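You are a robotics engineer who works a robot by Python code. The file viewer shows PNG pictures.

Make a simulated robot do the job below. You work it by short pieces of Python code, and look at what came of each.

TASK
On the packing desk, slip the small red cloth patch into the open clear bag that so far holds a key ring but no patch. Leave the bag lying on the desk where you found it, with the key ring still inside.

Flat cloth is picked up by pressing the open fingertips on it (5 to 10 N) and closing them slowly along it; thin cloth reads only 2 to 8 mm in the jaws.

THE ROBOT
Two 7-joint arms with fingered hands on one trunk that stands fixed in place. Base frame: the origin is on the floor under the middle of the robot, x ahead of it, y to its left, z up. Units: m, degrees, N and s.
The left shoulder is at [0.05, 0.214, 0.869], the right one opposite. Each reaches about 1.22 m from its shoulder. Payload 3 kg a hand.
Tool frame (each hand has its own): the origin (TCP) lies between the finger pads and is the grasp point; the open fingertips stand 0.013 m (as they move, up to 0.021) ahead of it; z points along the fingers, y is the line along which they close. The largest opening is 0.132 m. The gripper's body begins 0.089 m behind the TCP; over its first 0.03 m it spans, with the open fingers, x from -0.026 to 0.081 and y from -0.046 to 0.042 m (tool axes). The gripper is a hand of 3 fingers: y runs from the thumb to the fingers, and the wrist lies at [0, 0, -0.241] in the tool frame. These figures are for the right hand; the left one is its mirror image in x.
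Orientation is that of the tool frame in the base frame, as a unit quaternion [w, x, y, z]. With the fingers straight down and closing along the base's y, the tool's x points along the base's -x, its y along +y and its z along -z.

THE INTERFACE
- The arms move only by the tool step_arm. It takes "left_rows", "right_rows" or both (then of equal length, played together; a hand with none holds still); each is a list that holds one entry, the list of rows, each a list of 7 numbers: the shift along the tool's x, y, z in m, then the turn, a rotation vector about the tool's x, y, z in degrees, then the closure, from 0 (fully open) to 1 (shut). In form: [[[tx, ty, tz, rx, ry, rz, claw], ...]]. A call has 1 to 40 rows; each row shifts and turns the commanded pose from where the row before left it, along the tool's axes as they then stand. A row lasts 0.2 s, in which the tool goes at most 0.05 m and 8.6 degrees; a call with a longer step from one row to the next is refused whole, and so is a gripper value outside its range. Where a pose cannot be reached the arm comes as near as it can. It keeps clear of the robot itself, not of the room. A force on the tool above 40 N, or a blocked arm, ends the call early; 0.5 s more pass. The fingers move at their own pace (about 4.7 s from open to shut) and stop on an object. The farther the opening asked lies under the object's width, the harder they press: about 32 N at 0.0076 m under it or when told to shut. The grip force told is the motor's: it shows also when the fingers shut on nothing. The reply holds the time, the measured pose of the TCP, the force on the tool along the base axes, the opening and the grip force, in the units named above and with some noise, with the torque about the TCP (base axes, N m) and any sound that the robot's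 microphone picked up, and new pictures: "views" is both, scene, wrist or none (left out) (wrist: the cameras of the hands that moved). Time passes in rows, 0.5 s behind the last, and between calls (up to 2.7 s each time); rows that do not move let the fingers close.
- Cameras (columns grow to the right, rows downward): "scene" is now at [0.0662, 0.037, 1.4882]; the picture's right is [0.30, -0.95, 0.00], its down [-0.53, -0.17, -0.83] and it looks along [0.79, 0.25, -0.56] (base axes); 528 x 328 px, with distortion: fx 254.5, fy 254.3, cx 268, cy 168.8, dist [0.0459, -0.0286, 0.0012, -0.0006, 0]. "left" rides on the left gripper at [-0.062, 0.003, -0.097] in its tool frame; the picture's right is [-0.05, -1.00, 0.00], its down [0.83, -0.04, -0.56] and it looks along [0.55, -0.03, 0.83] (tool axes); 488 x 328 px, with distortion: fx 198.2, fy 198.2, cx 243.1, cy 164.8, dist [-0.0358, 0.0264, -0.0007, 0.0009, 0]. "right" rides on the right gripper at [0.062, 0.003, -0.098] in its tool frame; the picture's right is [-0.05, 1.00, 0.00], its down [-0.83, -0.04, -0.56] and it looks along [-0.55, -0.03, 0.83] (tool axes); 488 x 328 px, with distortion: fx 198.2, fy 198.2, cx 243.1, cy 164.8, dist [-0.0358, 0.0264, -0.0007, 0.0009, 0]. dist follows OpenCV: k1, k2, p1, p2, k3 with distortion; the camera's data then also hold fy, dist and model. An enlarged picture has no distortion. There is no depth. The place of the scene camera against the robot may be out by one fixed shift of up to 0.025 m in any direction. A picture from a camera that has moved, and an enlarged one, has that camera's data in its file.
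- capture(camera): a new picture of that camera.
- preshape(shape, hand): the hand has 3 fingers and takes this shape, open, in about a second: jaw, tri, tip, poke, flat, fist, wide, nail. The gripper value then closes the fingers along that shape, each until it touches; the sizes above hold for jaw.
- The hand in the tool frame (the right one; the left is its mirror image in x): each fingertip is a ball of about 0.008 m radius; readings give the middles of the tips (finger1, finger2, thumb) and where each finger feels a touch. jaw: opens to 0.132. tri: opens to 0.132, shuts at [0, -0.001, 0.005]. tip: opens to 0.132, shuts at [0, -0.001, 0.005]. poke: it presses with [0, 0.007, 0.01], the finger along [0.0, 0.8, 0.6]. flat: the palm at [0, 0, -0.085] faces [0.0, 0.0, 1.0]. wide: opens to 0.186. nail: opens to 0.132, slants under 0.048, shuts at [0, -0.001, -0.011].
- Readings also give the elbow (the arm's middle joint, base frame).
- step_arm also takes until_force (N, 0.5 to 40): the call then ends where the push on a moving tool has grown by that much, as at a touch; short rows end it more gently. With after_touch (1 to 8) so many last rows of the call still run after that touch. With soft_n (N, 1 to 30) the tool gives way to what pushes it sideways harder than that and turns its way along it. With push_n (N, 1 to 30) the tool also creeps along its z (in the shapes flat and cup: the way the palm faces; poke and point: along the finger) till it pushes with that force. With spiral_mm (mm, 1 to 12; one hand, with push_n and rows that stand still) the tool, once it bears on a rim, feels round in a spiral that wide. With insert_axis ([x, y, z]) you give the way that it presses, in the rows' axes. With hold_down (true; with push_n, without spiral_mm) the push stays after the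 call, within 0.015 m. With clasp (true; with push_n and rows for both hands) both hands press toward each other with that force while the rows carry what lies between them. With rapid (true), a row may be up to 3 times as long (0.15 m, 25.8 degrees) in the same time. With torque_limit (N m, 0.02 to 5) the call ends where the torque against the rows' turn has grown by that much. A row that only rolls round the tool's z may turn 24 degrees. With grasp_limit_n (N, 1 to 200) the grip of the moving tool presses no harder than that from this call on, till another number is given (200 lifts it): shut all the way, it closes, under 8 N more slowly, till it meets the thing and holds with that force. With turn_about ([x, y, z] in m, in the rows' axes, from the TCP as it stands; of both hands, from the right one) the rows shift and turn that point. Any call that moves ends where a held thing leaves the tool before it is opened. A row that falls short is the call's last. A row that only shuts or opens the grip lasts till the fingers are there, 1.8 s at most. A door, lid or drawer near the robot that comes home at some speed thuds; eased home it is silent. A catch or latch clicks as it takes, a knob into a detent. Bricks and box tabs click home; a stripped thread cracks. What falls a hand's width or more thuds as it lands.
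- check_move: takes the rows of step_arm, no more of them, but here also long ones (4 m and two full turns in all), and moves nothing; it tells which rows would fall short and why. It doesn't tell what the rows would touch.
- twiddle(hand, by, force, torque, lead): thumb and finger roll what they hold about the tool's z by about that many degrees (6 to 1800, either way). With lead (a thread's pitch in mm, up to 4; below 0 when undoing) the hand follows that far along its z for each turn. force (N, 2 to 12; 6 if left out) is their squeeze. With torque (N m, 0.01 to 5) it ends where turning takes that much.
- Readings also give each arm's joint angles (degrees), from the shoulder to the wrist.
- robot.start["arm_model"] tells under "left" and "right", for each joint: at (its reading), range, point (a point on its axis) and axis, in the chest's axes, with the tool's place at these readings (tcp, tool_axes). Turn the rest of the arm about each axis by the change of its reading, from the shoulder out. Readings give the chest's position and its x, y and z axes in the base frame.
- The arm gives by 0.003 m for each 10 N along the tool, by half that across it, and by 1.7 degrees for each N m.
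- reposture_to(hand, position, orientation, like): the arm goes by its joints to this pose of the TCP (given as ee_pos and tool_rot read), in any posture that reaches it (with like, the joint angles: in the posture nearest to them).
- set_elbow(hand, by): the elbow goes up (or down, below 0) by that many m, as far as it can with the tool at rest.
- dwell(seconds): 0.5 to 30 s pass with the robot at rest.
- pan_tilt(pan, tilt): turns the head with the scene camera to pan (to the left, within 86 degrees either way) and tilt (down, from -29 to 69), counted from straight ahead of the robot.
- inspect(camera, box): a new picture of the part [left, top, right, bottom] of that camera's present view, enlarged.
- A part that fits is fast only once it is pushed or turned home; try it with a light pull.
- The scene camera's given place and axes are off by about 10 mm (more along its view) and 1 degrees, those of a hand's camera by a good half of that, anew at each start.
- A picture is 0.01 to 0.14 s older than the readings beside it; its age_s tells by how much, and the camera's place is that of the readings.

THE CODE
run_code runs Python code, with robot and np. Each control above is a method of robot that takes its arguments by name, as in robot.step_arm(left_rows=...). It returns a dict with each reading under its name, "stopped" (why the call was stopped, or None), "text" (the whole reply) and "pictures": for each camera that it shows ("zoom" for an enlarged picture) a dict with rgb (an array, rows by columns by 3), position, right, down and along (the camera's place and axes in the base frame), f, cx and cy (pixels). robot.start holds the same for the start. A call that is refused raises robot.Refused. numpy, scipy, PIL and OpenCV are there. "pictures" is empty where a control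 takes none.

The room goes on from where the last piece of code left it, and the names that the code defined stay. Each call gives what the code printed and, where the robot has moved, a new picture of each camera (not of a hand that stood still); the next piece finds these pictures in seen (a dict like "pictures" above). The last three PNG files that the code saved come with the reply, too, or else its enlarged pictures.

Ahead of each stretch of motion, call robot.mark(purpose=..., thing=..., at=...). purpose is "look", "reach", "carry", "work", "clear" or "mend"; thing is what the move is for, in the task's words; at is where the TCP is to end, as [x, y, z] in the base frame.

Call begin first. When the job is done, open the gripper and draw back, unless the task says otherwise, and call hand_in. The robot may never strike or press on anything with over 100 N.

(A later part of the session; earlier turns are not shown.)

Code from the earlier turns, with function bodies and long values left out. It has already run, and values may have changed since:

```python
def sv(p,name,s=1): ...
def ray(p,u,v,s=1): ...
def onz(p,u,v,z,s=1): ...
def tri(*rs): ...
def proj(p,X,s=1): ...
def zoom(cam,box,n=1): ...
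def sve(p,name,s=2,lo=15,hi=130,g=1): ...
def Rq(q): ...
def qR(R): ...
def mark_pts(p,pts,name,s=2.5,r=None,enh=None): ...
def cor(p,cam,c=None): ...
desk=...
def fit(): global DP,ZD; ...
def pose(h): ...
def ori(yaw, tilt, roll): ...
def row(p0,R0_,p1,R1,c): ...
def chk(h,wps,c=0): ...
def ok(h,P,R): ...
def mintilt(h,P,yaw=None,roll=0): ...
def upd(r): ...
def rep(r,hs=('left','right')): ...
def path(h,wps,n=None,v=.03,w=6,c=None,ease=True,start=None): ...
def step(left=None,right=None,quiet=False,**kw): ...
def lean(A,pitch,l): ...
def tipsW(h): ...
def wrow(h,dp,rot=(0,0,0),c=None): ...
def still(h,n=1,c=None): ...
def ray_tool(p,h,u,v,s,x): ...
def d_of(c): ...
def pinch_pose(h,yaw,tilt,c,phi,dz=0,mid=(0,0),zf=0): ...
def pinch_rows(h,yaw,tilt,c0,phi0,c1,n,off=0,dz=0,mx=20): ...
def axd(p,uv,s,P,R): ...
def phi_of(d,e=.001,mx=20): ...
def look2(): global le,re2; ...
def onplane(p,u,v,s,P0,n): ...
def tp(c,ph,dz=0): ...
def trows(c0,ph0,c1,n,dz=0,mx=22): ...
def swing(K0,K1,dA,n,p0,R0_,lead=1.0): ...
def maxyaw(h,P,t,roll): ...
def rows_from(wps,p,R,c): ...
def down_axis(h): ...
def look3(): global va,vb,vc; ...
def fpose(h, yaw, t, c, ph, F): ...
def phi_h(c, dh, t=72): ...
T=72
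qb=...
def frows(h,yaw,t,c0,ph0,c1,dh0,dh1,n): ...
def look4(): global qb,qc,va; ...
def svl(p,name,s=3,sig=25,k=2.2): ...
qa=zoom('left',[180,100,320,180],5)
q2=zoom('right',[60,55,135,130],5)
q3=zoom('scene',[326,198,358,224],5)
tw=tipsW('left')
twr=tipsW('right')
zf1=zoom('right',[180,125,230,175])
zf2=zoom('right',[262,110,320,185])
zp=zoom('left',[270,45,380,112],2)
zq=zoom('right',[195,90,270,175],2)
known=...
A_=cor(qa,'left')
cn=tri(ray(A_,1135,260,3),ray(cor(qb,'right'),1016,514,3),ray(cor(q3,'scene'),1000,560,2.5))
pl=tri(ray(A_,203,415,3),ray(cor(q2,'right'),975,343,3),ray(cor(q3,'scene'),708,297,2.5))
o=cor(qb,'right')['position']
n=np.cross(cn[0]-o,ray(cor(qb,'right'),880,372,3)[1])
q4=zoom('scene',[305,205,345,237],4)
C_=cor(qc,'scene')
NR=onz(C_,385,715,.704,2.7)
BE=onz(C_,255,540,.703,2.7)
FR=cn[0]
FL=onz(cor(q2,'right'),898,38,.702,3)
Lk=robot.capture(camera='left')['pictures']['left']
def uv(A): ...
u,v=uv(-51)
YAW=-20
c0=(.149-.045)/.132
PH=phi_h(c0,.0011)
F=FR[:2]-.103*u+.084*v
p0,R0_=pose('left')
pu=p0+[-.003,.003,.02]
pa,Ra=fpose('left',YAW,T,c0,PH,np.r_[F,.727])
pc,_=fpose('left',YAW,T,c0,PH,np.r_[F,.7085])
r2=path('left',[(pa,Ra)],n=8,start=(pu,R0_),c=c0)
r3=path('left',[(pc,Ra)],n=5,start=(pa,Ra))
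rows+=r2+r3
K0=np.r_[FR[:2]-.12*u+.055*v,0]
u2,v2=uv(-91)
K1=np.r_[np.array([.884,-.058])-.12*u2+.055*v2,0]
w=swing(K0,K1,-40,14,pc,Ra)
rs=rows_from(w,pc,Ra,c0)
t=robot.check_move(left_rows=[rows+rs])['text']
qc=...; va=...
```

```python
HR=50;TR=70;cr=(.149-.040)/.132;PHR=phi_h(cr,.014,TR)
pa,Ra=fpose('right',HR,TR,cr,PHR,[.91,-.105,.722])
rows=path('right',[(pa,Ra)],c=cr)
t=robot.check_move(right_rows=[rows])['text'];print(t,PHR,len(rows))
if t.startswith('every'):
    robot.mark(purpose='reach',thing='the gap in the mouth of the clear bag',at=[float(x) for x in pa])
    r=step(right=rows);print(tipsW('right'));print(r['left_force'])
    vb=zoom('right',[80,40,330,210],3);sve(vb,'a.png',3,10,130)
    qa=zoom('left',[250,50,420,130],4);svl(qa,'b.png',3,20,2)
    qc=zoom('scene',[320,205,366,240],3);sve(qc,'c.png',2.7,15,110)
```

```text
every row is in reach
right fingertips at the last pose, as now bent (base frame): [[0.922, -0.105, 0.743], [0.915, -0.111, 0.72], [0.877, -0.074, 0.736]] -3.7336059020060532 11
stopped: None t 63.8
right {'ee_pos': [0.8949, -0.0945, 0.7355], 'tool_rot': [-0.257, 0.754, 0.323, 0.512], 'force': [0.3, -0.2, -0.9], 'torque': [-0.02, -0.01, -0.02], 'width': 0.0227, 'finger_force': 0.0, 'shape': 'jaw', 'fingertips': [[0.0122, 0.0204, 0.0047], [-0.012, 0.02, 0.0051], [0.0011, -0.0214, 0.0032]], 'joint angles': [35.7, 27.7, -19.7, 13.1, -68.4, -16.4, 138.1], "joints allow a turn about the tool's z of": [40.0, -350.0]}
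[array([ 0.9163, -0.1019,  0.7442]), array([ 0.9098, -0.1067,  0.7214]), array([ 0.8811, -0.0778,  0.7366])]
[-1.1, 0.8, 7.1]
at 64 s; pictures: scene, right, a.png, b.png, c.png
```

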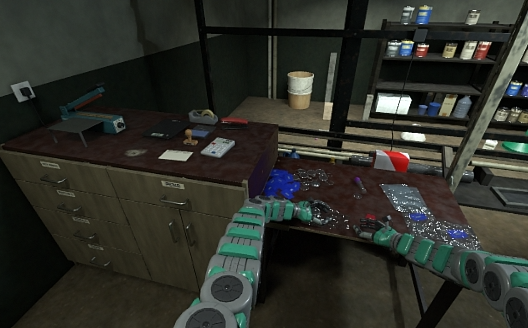

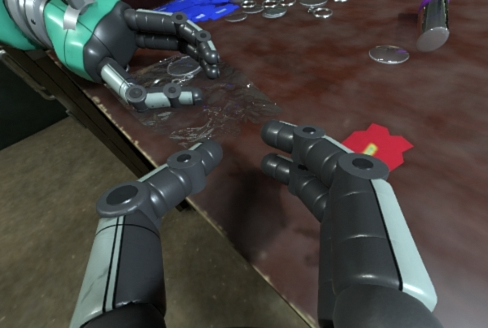

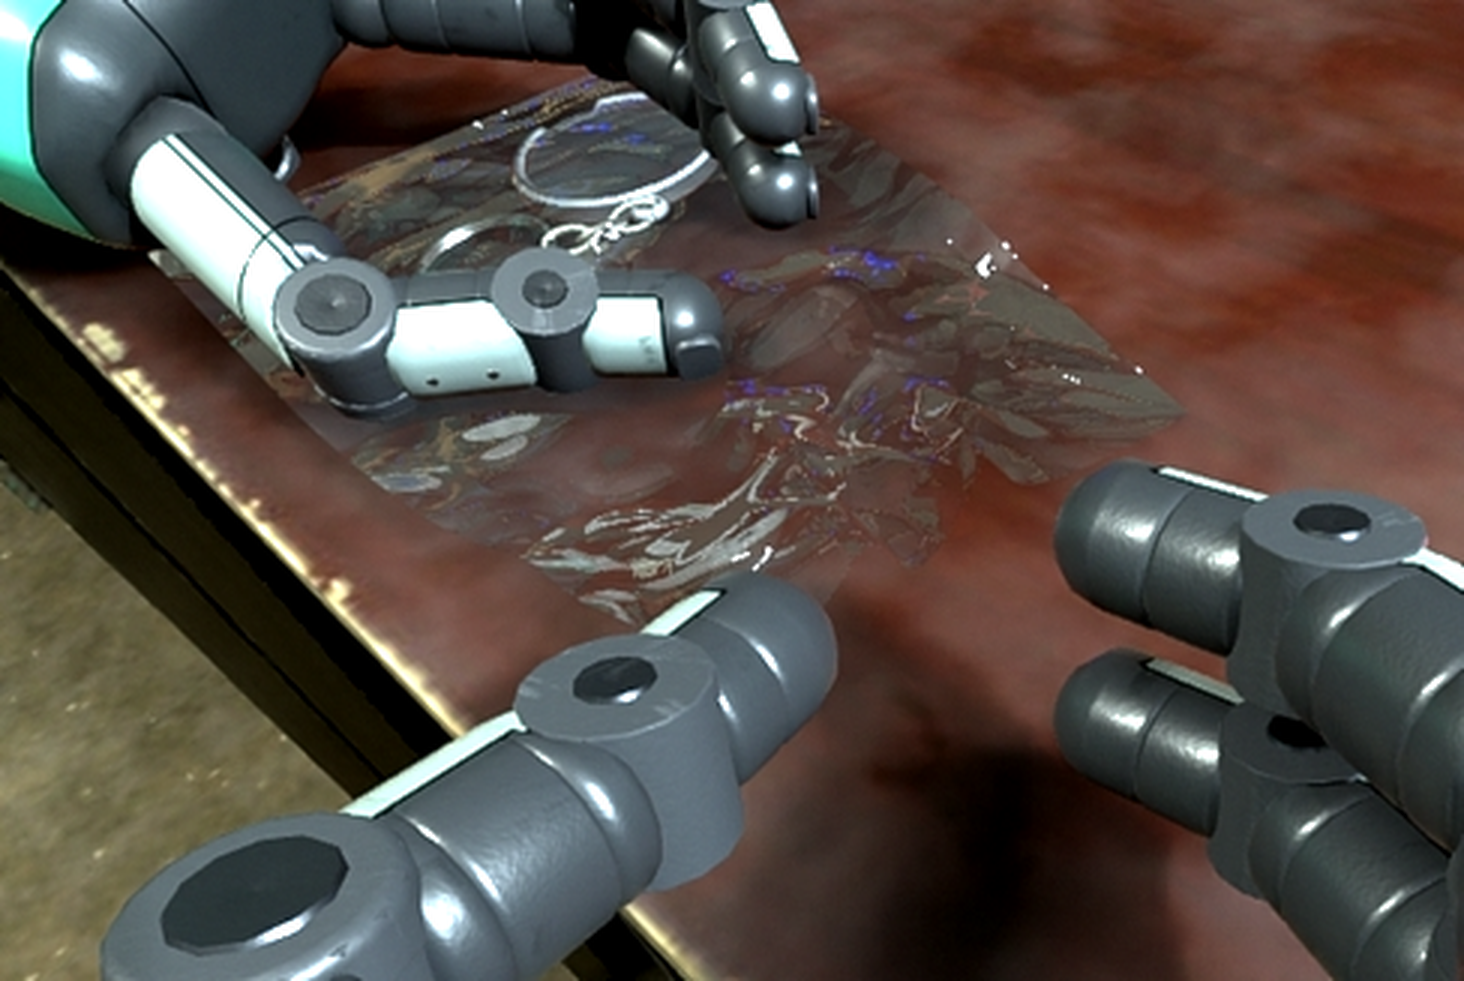

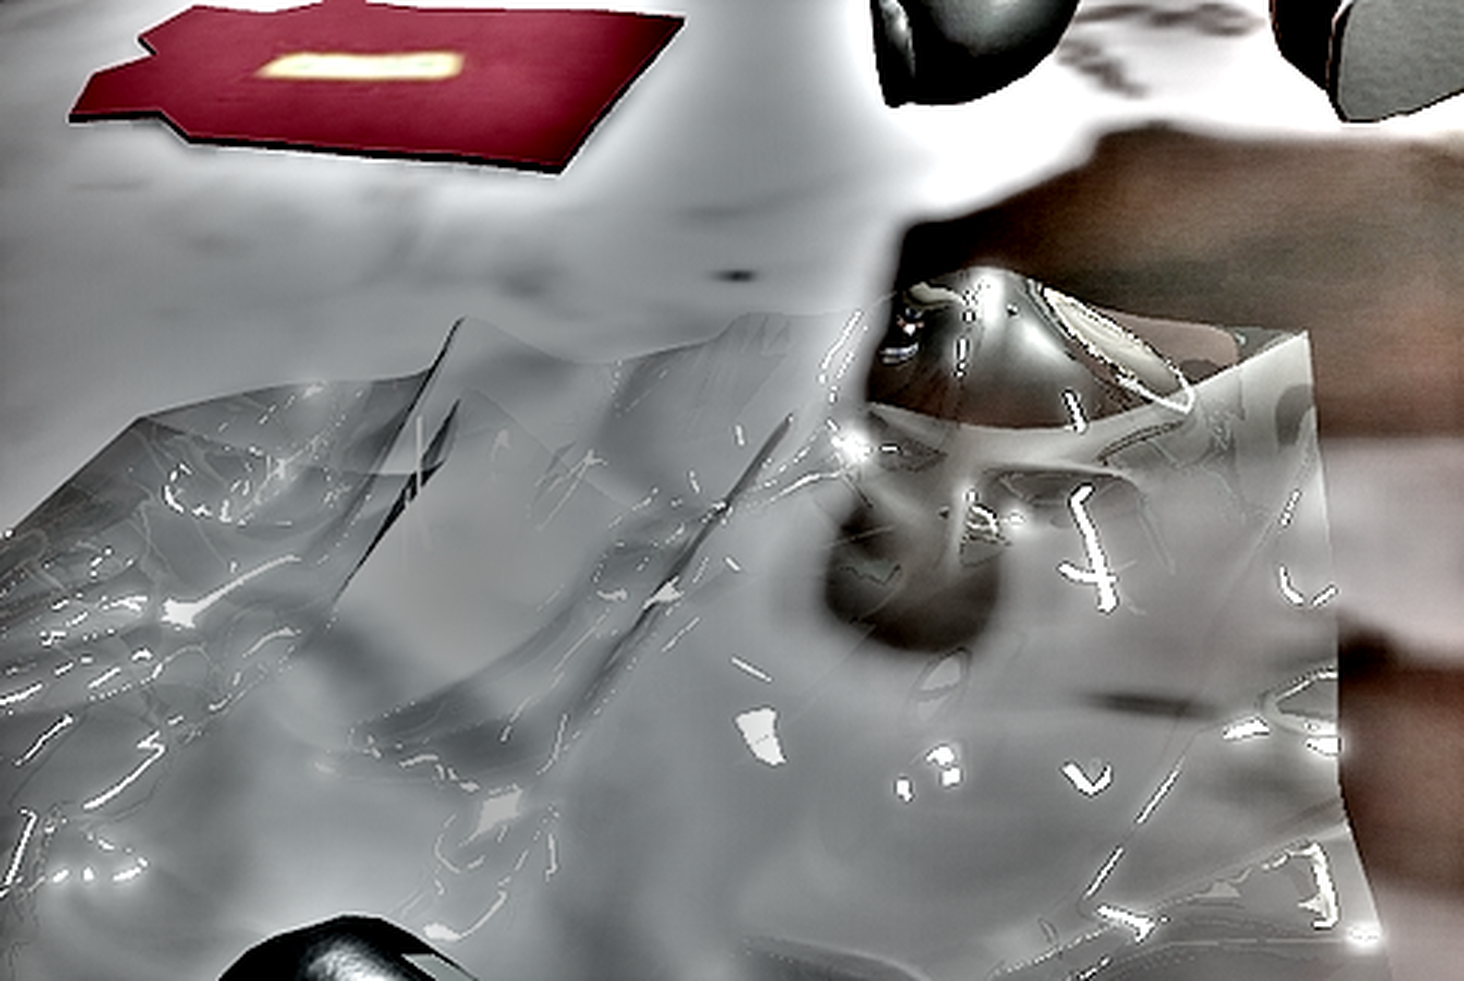

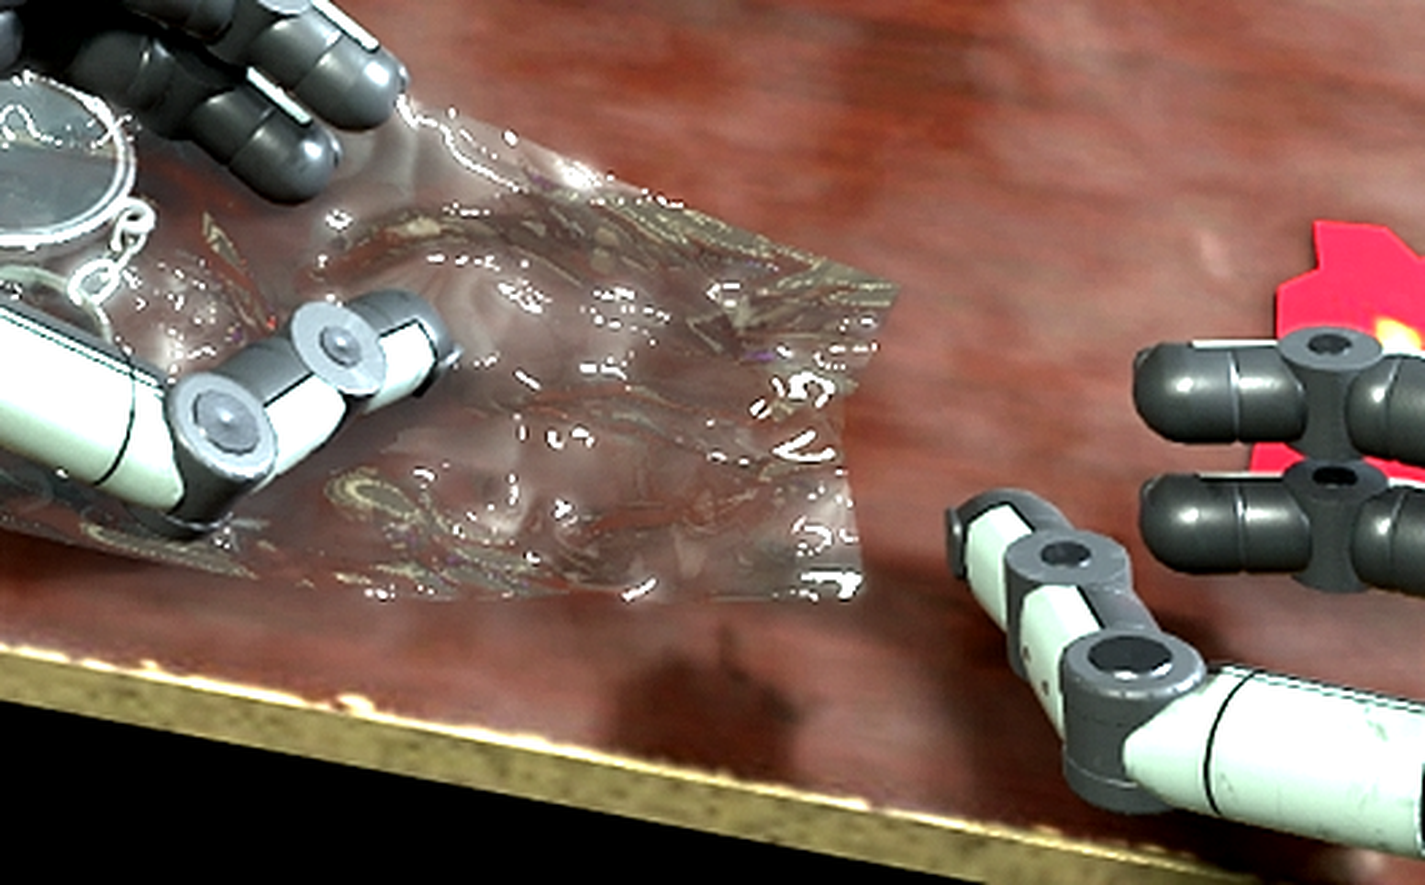

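```python
A_=cor(qa,'left');C_=cor(qc,'scene');B_=cor(vb,'right')
cn=tri(ray(A_,1308,331,3),ray(C_,862,598,2.7));print('near corner',cn)
cf=tri(ray(A_,137,418,3),ray(C_,900,286,2.7),ray(B_,1187,413,3));print('far corner',cf)
pl=tri(ray(A_,463,317,3),ray(C_,835,345,2.7));print('pleat',pl)
cr_=tri(ray(A_,985,267,3),ray(C_,848,490,2.7));print('crest',cr_)
n=np.cross(cr_[0]-cn[0],[0,0,1])
for nm,pts in(('top',[(1120,310),(985,267),(860,310),(740,315),(600,362)]),('bot',[(1190,390),(1060,428),(950,425),(860,400)])):
    print(nm);print(np.array([onplane(A_,*uv_,3,cn[0],n) for uv_ in pts]).T)
print([proj(A_,t,3) for t in tipsW('right')],[proj(C_,t,2.7) for t in tipsW('right')])
```

```text
near corner (array([ 0.8834, -0.0576,  0.7187]), [0.0016616592275653277, 0.0016616592275653884])
far corner (array([ 0.9753, -0.0599,  0.7026]), [0.0016338556933456062, 0.0013078491474669955, 0.0008938374515025611])
pleat (array([ 0.9407, -0.0498,  0.7194]), [0.0023470963210483393, 0.002347096321048329])
crest (array([ 0.904 , -0.0539,  0.7229]), [0.002760133703378848, 0.002760133703379191])
top
[[ 0.8964  0.9058  0.9131  0.9213  0.9308]
 [-0.0553 -0.0536 -0.0523 -0.0509 -0.0492]
 [ 0.7221  0.7255  0.7225  0.7224  0.7188]]
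bot
[[ 0.8902  0.8975  0.9049  0.9116]
 [-0.0564 -0.0551 -0.0538 -0.0526]
 [ 0.7159  0.713   0.7132  0.7154]]
[array([ 995.4543, -275.4669]), array([1007.2633,   16.7724]), array([1493.6373,  -55.6544])] [array([1194.6535,  393.8026]), array([1197.3877,  531.2706]), array([1020.7404,  549.0414])]
at 64 s; pictures: none, as the robot has not moved
```

```python
qw=zoom('left',[250,10,420,125],3)
pts=tipsW('right')+[np.r_[DP[i],.7004] for i in(4,5,6,7)]
mark_pts(cor(qw,'left'),pts,'a.png',3,r=.008,enh=(0,170));print([proj(cor(qw,'left'),t,3).round() for t in pts])
q2=zoom('right',[175,90,290,165],6);svl(q2,'b.png',3,25,3)
q3=zoom('scene',[332,214,358,232],6);svl(q3,'c.png',2.7,40,2.5)
```

```text
[array([992., -74.]), array([1004.,  214.]), array([1484.,  143.]), array([559., 378.]), array([685., 228.]), array([ 77., 327.]), array([204., 214.])]
at 64 s; pictures: a.png, b.png, c.png
```

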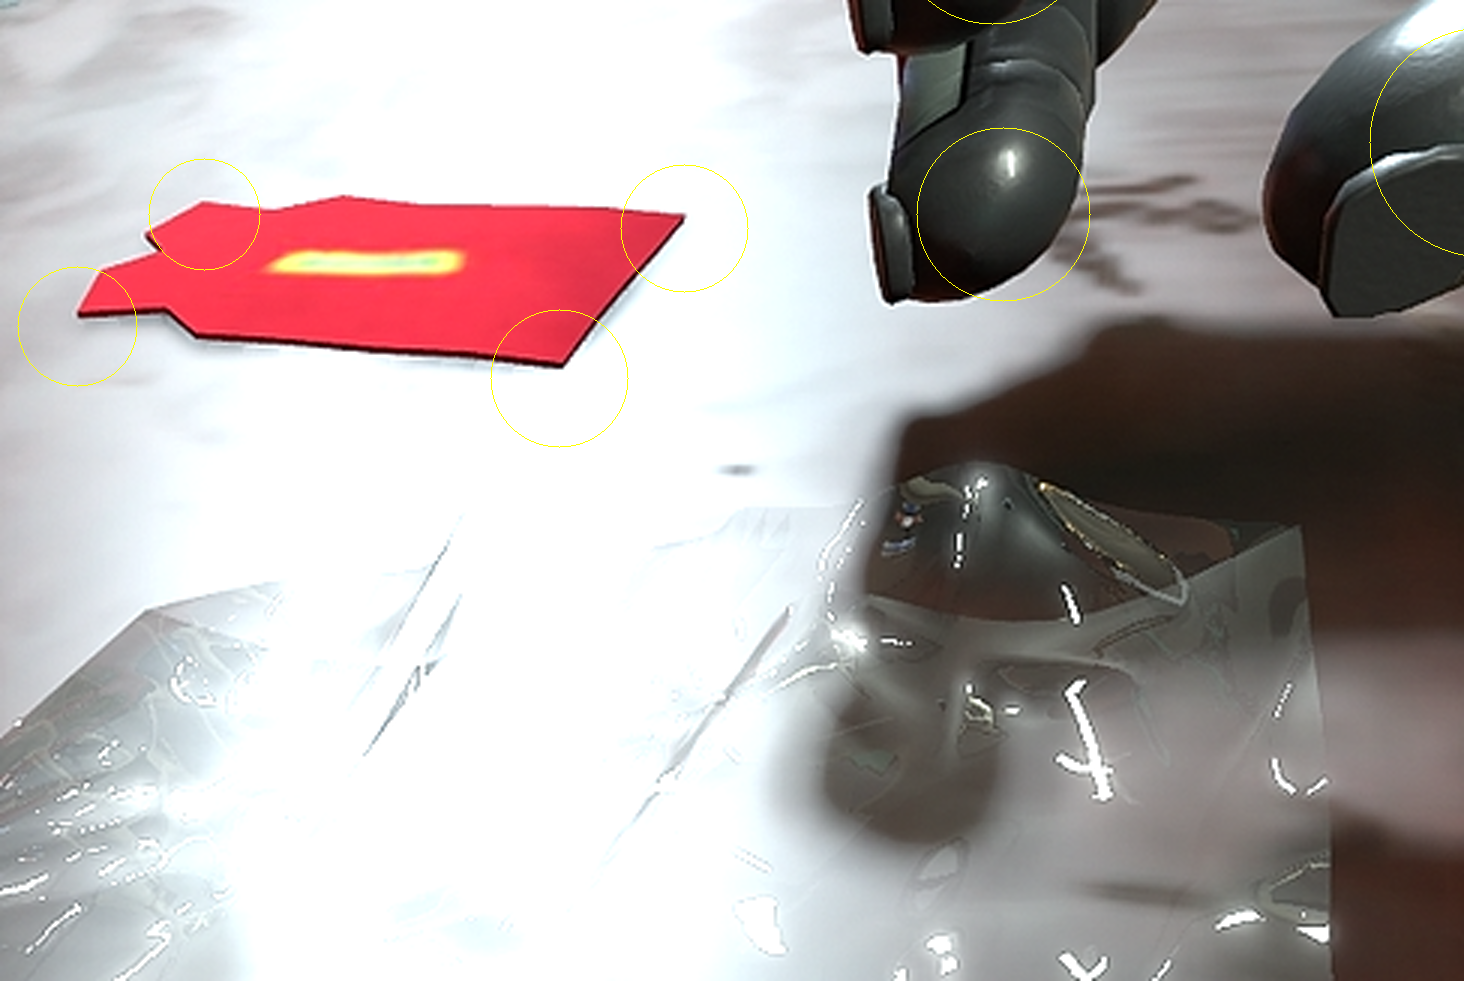

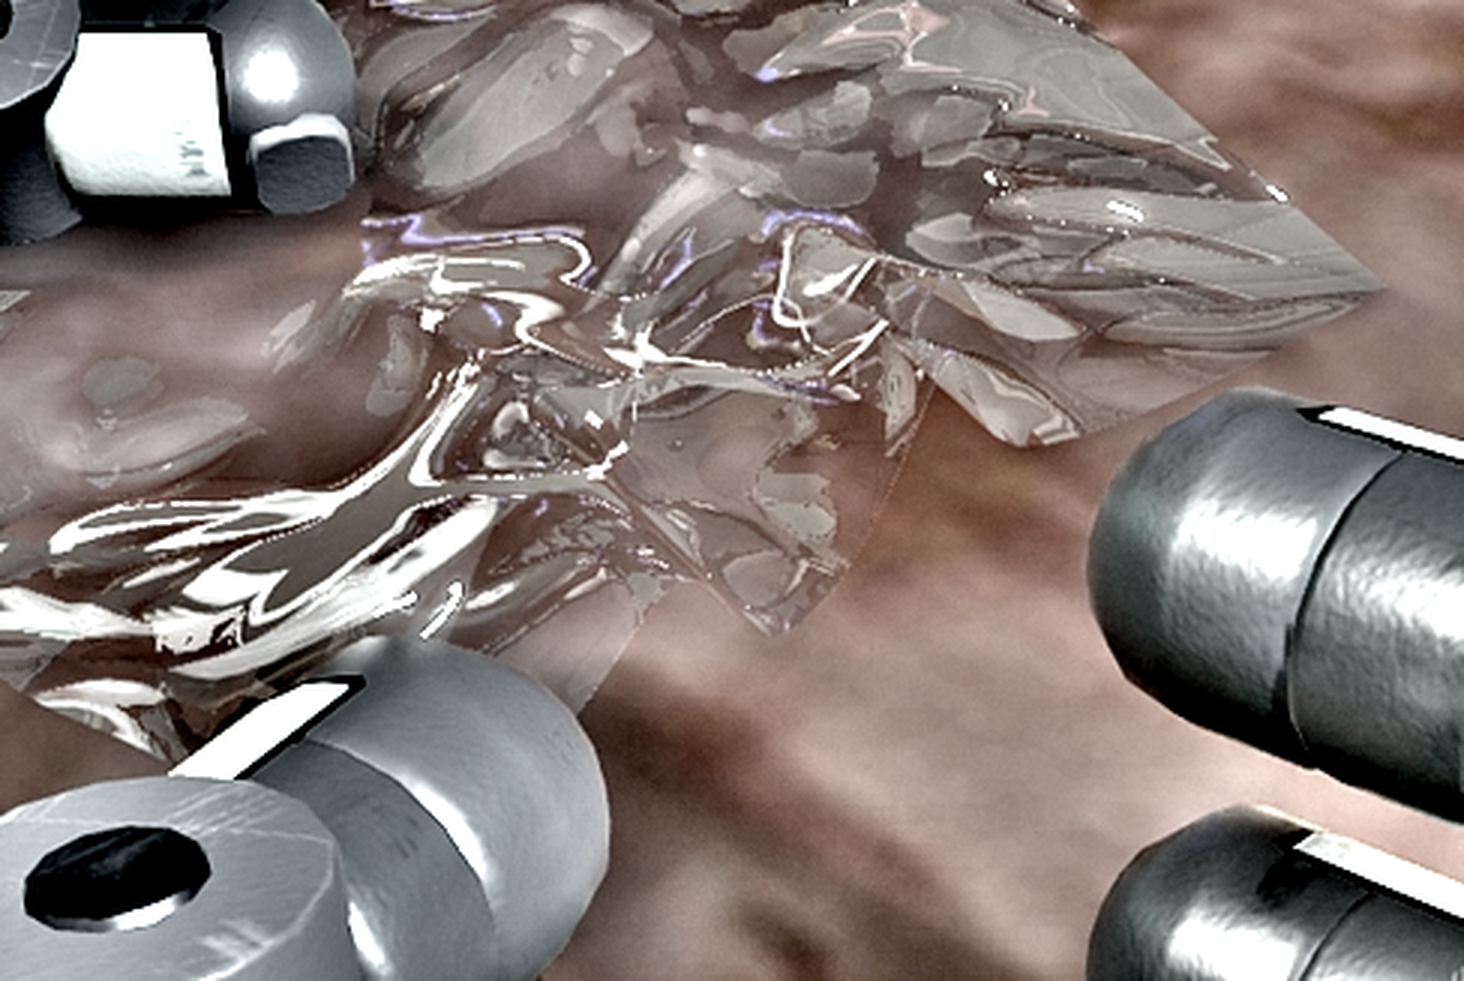

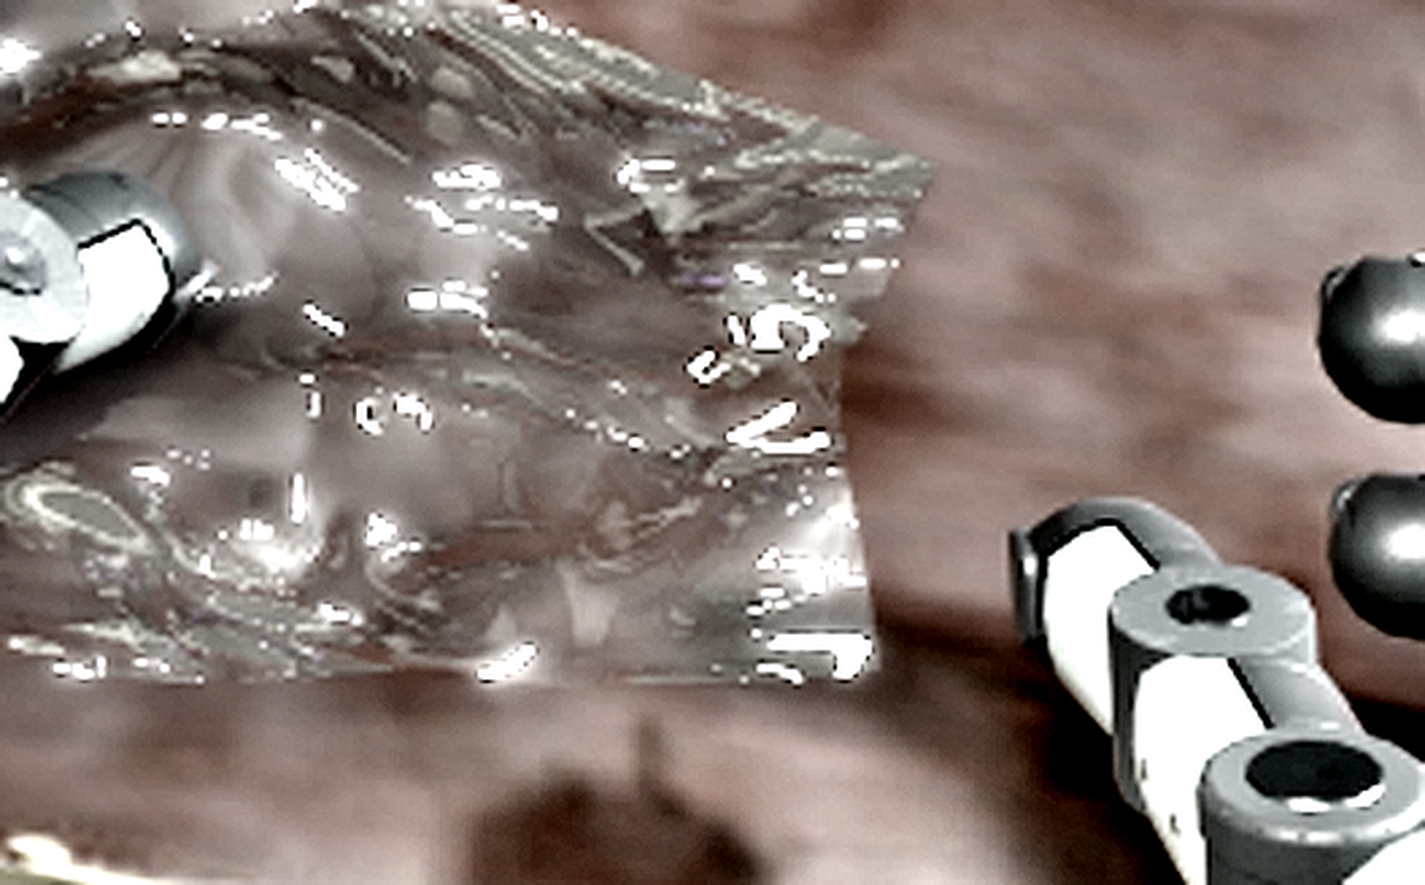

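```python
def wmove(h,dp,n,c=None):
    return [wrow(h,np.array(dp)/n,c=c)]*n
tg=np.array([.9025,-.070,.716]);dp=tg-tipsW('right')[1]
robot.mark(purpose='reach',thing='the gap in the mouth of the clear bag',at=[float(x) for x in pose('right')[0]+dp+[0,.03,0]])
r=step(right=wmove('right',dp,5)+still('right',1));print(tipsW('right'))
def look5():
    global qa,q2,q3
    qa=zoom('left',[240,20,440,140],3);svl(qa,'a.png',3,25,1.6)
    q2=zoom('right',[170,90,340,210],4);svl(q2,'b.png',3,30,2)
    q3=zoom('scene',[324,208,364,236],4);svl(q3,'c.png',2.7,40,1.8)
look5();print([proj(cor(qa,'left'),t,3).round() for t in tipsW('right')])
```

```text
stopped: None t 65.5
right {'ee_pos': [0.8874, -0.0582, 0.7308], 'tool_rot': [-0.258, 0.753, 0.322, 0.512], 'force': [-0.4, 0.4, 0.0], 'torque': [0.03, 0.04, 0.05], 'width': 0.0227, 'finger_force': 0.0, 'shape': 'jaw', 'fingertips': [[0.0122, 0.0204, 0.0047], [-0.012, 0.02, 0.0051], [0.0011, -0.0214, 0.0032]], 'joint angles': [37.3, 27.7, -23.3, 13.1, -62.5, -15.4, 135.9], "joints allow a turn about the tool's z of": [40.0, -350.0]}
[array([ 0.9088, -0.0656,  0.7394]), array([ 0.9023, -0.0704,  0.7166]), array([ 0.8736, -0.0415,  0.732 ])]
[array([936., 107.]), array([945., 364.]), array([1441.,  367.])]
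at 66 s; pictures: scene, right, a.png, b.png, c.png
```

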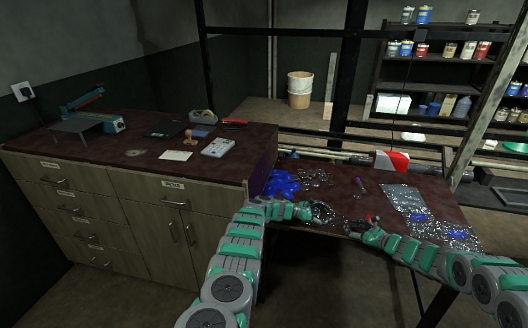

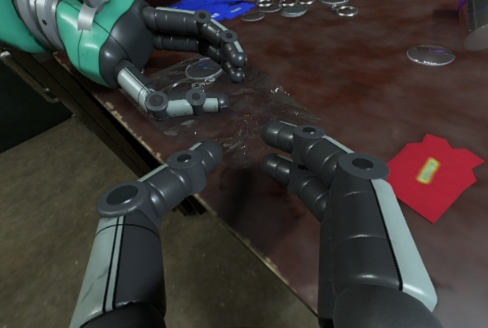

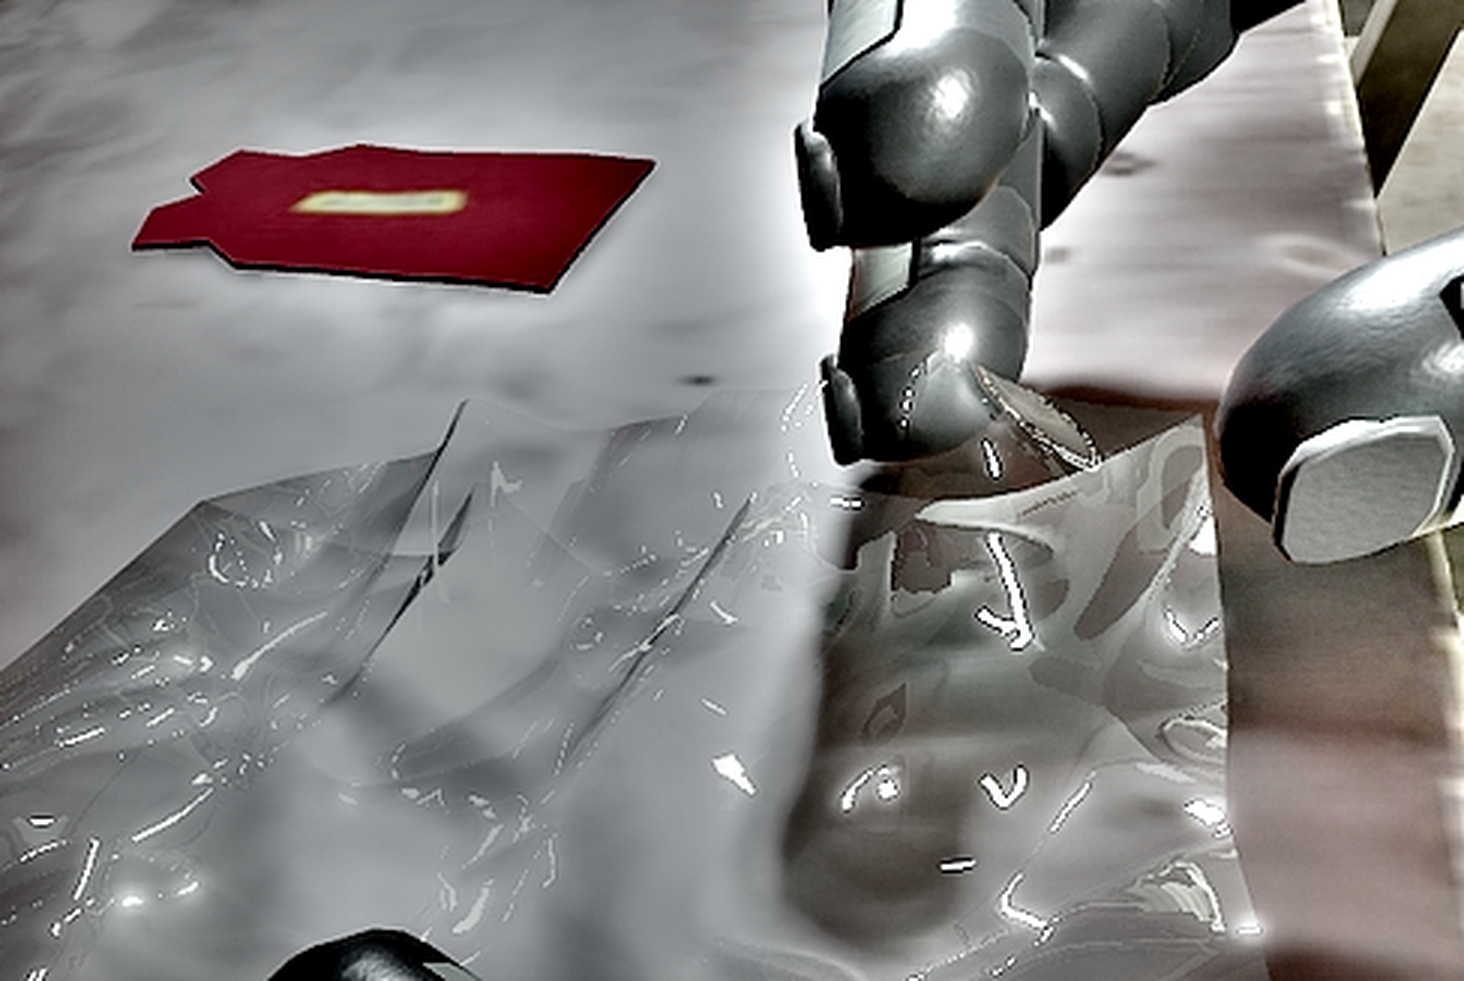

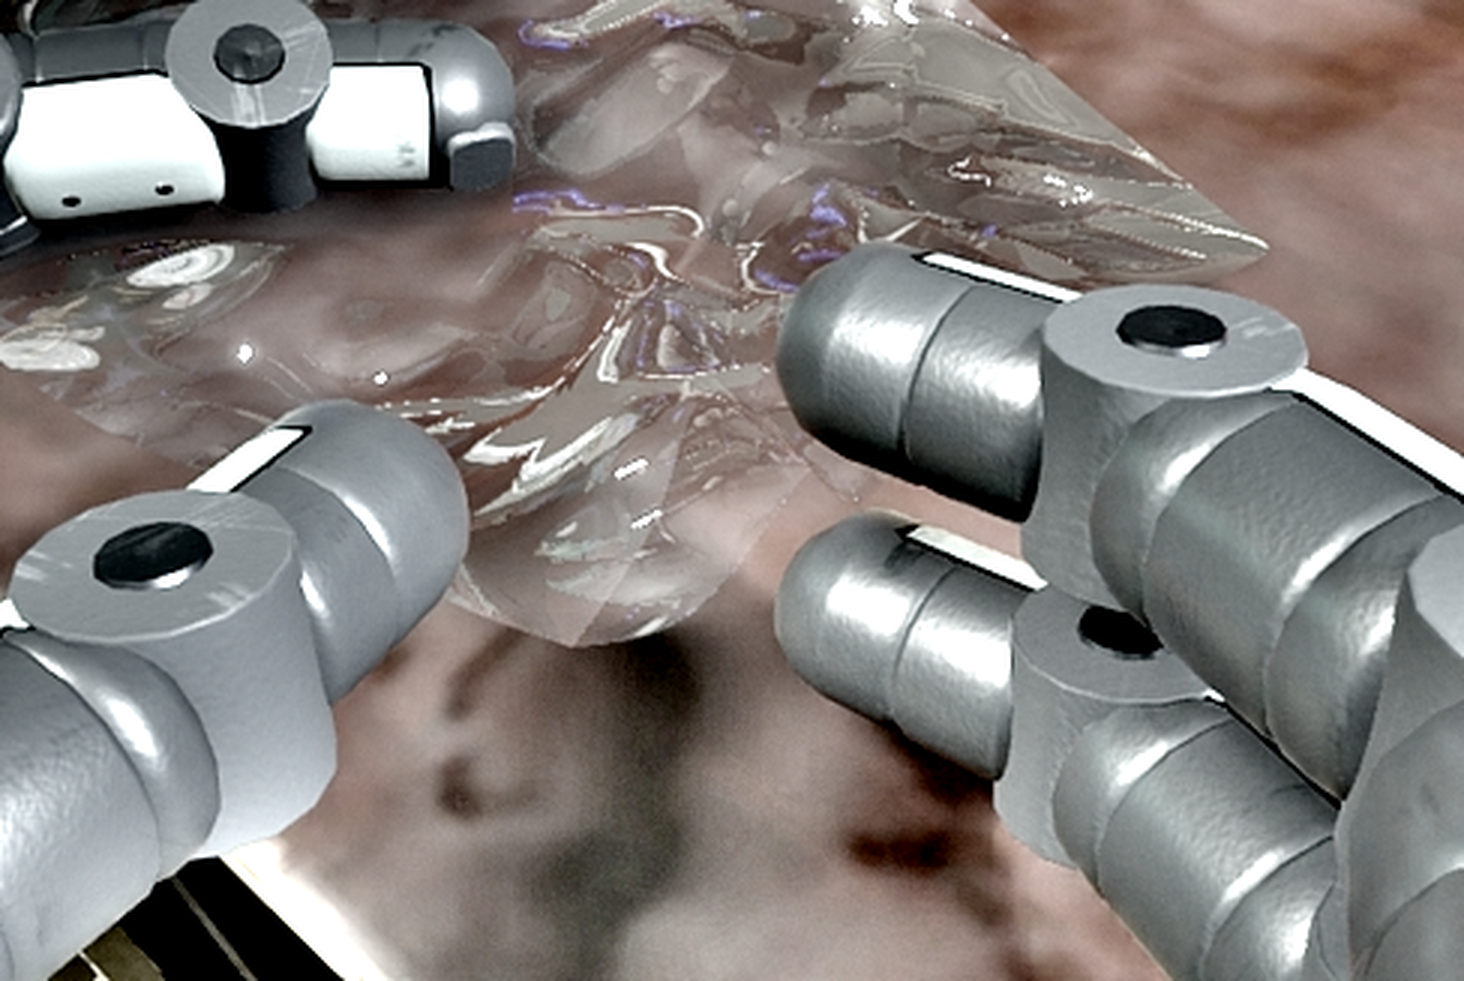

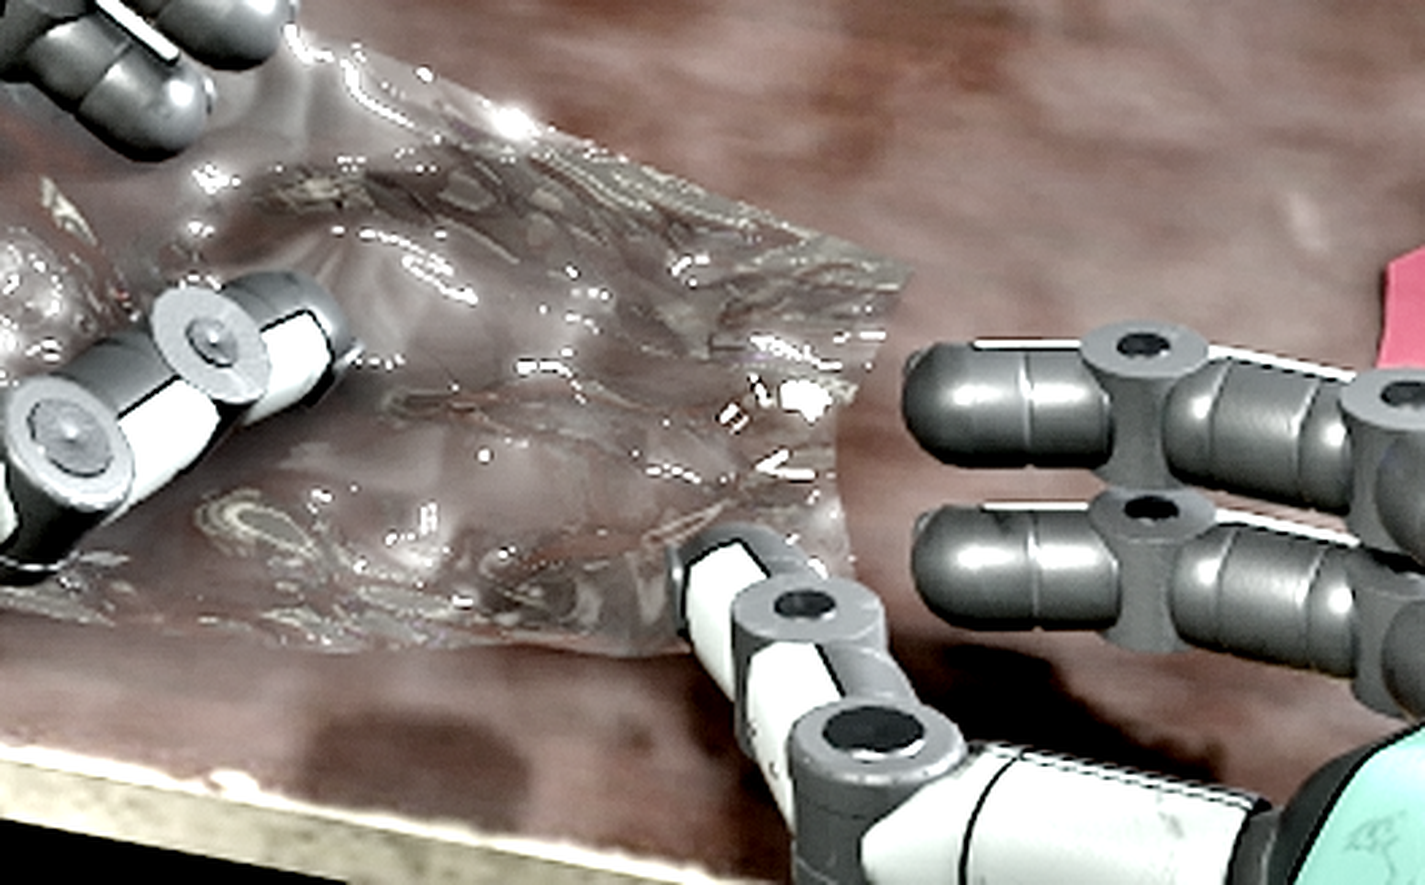

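```python
A_=cor(qa,'left');B_=cor(q2,'right')
cn=tri(ray(A_,1202,413,3),ray(B_,575,647,3));print(cn)
print('crest',tri(ray(A_,930,358,3),ray(B_,690,395,3)))
print('bottom',tri(ray(A_,960,500,3),ray(B_,715,595,3)))
print('far',tri(ray(A_,203,501,3),ray(B_,1272,248,3)))
for y in(-.0704,-.062,-.055):
    print(y,proj(A_,[.9023,y,.7166],3),proj(B_,[.9023,y,.7166],3),proj(B_,[.9023,y,.7186],3))
```

```text
(array([ 0.8822, -0.0531,  0.7217]), [0.0015539610074023981, 0.001553961007402023])
crest (array([ 0.9027, -0.0453,  0.7287]), [0.0014413442836210572, 0.001441344283620931])
bottom (array([ 0.897 , -0.0526,  0.7131]), [0.0012883014380152184, 0.0012883014380151018])
far (array([ 0.9727, -0.0576,  0.7032]), [0.000626135083411962, 0.0006261350834116782])
-0.0704 [944.9106 364.2344] [927.8912 644.8284] [929.2086 630.7626]
-0.062 [932.5516 410.1093] [850.3377 586.6671] [850.6538 572.3079]
-0.055 [921.6465 450.5875] [789.1794 540.8015] [788.7484 526.2424]
at 66 s; pictures: none, as the robot has not moved
```

```python
p,R=pose('right')
print(R.T@(q2['position']-p),R.T@np.array([q2['right'],q2['down'],q2['along']]).T,q2['f'],q2['cx'],q2['cy'])
Rn=robot.capture(camera='right');print({k:v for k,v in Rn.items() if k.startswith('right')});Rn=Rn['pictures']['right']
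print(Rn['position'],q2['position'])
mark_pts(cor(Rn,'right'),tipsW('right')+tipsW('left')+[np.r_[DP[i],.7004] for i in(4,5,6,7)],'a.png',3,r=.008,enh=(0,140))
mark_pts(B_,tipsW('right')+tipsW('left'),'b.png',3,r=.008,enh=(0,140))
```

```text
[ 0.0625  0.0007 -0.0959] [[-0.0524 -0.8305 -0.5547]
 [ 0.9986 -0.0457 -0.026 ]
 [-0.0037 -0.5553  0.8316]] 536.6 211.5 203.9
{}
[ 0.8466 -0.1138  0.8222] [ 0.8466 -0.1138  0.8222]
at 66 s; pictures: a.png, b.png
```

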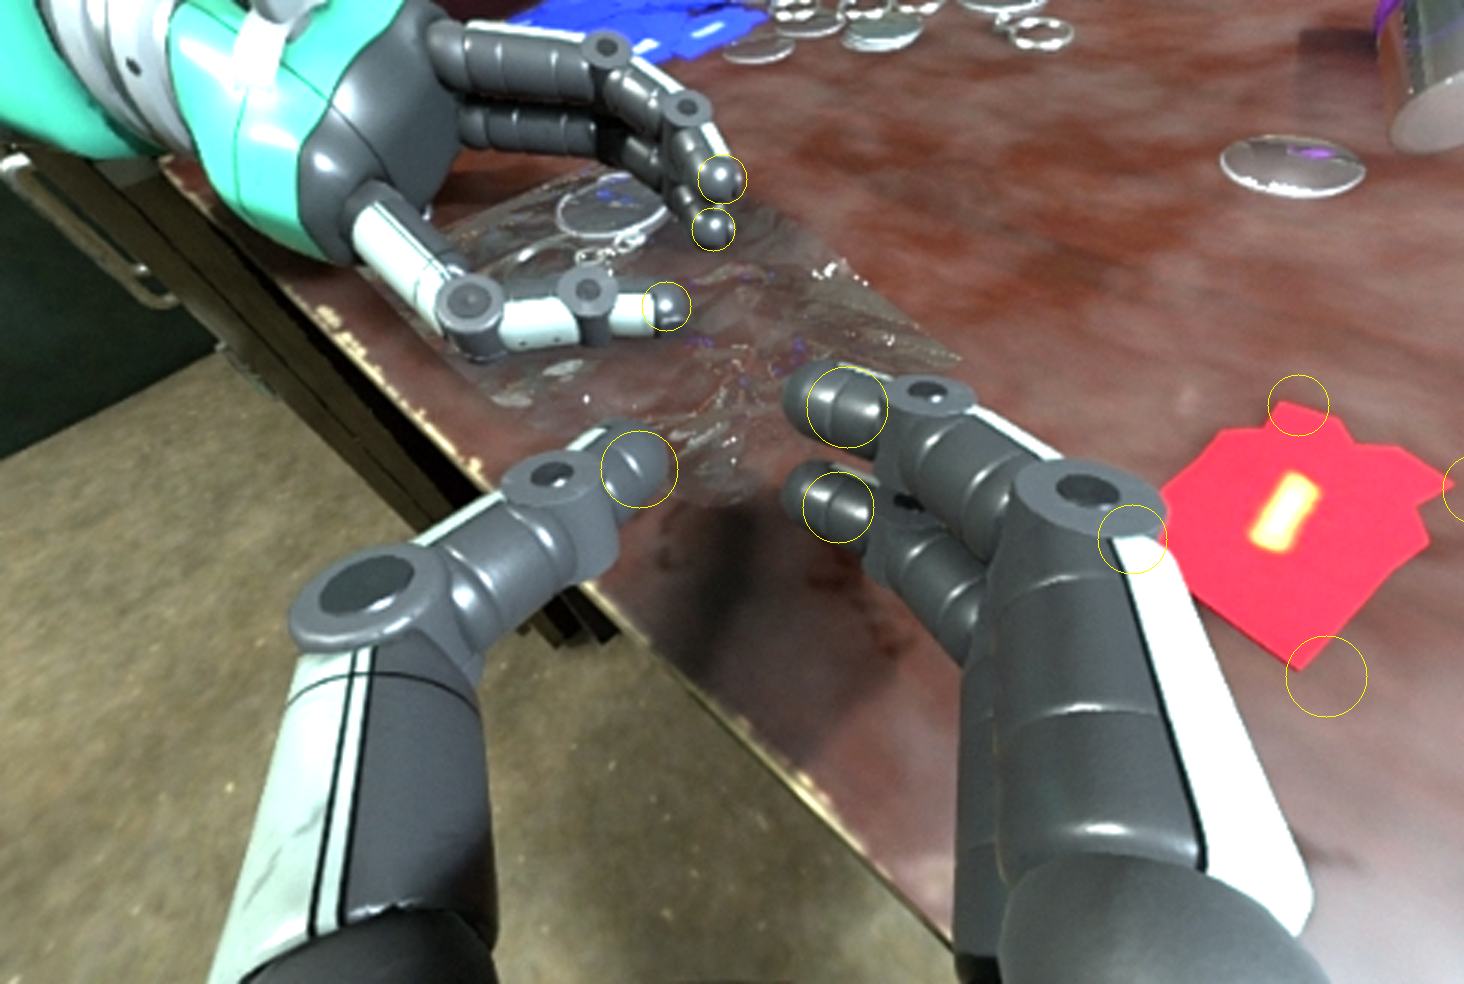

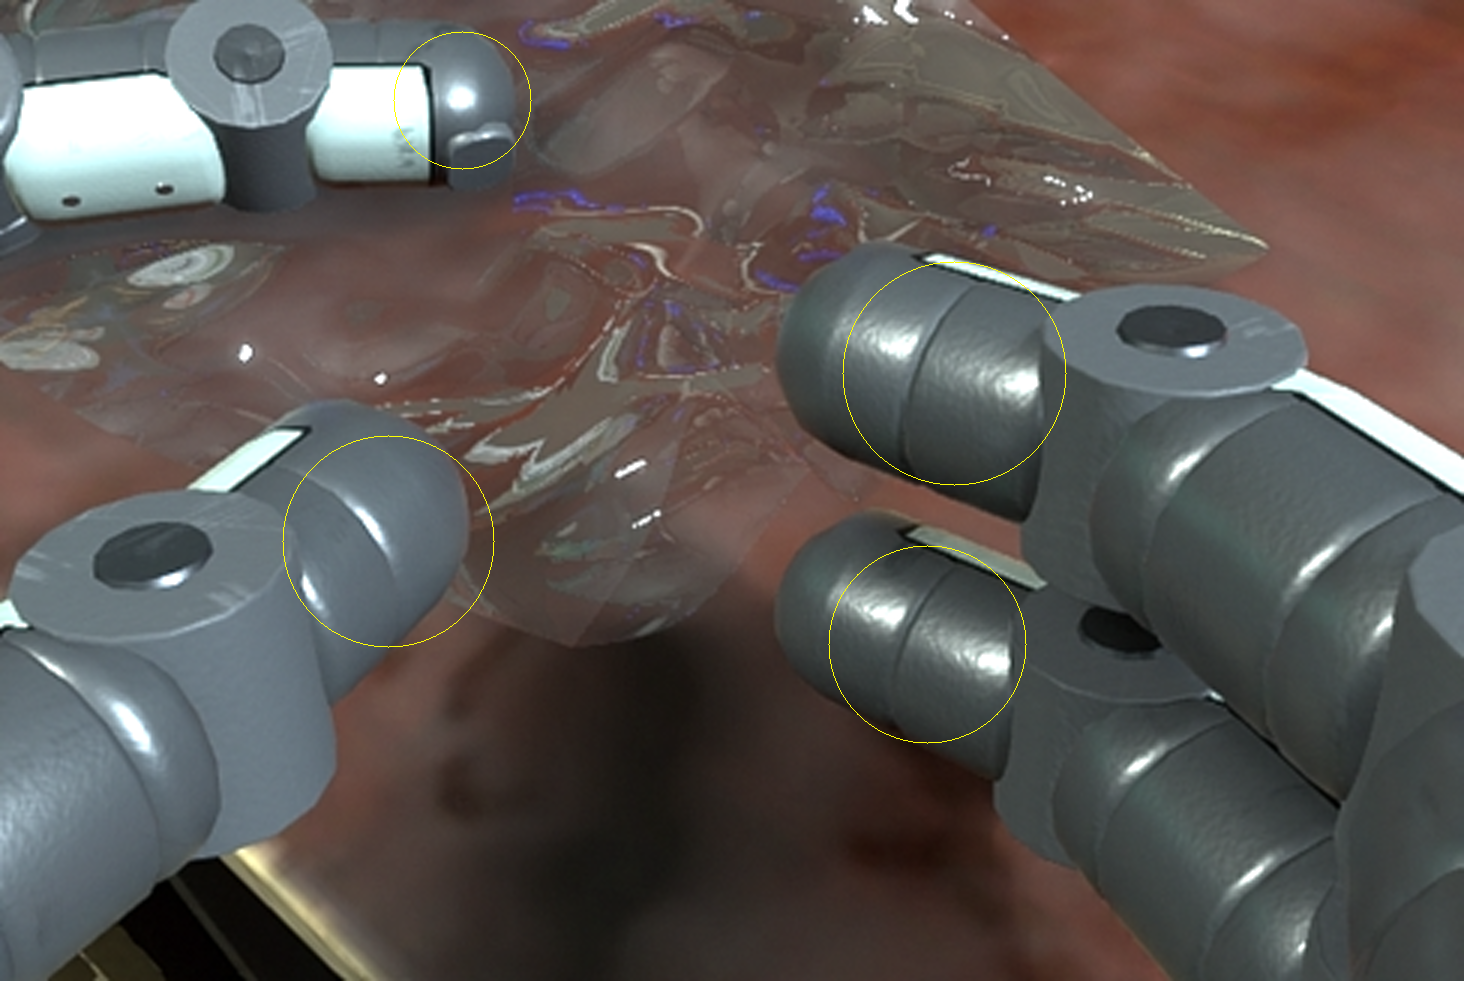

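```python
def anchor(p,X,uv_,s=3):
    o,d=ray(p,*uv_,s);q=dict(p);X=np.array(X);q['position']=X-d*((X-o)@d);return q
F=tipsW('right')[1]
A2=anchor(A_,F,(932,376));B2=anchor(B_,F,(872,610))
print('corner',tri(ray(A2,1202,413,3),ray(B2,575,647,3)))
print('crest',tri(ray(A2,930,358,3),ray(B2,690,395,3)))
print('bottom',tri(ray(A2,960,500,3),ray(B2,715,595,3)),tri(ray(A2,930,499,3),ray(B2,745,555,3)))
C2=anchor(cor(q3,'scene'),F,(972,566),2.7)
print('crest/scene',tri(ray(A2,930,358,3),ray(C2,838,480,2.7)),'bottom/scene',tri(ray(A2,930,499,3),ray(C2,855,570,2.7)))
```

```text
corner (array([ 0.882 , -0.058 ,  0.7207]), [0.0002509394727181503, 0.0002509394727181048])
crest (array([ 0.9026, -0.0505,  0.7277]), [0.000529324919403664, 0.0005293249194035112])
bottom (array([ 0.897 , -0.0575,  0.712 ]), [0.0001955638499969638, 0.0001955638499971889]) (array([ 0.9003, -0.0568,  0.7127]), [0.0007941498045579336, 0.000794149804557839])
crest/scene (array([ 0.9028, -0.0522,  0.7266]), [0.0005382798135082222, 0.0005382798135079497]) bottom/scene (array([ 0.8999, -0.0562,  0.7132]), [0.0004949246206080624, 0.0004949246206080298])
at 66 s; pictures: none, as the robot has not moved
```

```python
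F=tipsW('right')[1]
a=np.array([.901,-.065,.7212]);b=np.array([.901,-.054,.7198]);c=np.array([.9005,-.035,.7175])
robot.mark(purpose='work',thing='slide a fingertip under the top film of the clear bag',at=[float(x) for x in pose('right')[0]+c-F])
r=step(right=wmove('right',a-F,2)+wmove('right',b-a,4)+wmove('right',c-b,6)+still('right',1));print(tipsW('right'));look5()
```

```text
stopped: None t 68.3
right {'ee_pos': [0.8864, -0.0216, 0.7302], 'tool_rot': [-0.258, 0.753, 0.322, 0.512], 'force': [0.1, -0.4, 0.5], 'torque': [0.02, -0.02, -0.02], 'width': 0.0227, 'finger_force': 0.0, 'shape': 'jaw', 'fingertips': [[0.0122, 0.0204, 0.0047], [-0.012, 0.02, 0.0051], [0.0011, -0.0214, 0.0032]], 'joint angles': [36.3, 27.8, -24.8, 12.9, -58.8, -14.5, 135.0], "joints allow a turn about the tool's z of": [40.0, -350.0]}
[array([ 0.9078, -0.029 ,  0.7388]), array([ 0.9013, -0.0338,  0.716 ]), array([ 0.8726, -0.0049,  0.7314])]
at 68 s; pictures: scene, right, a.png, b.png, c.png
```

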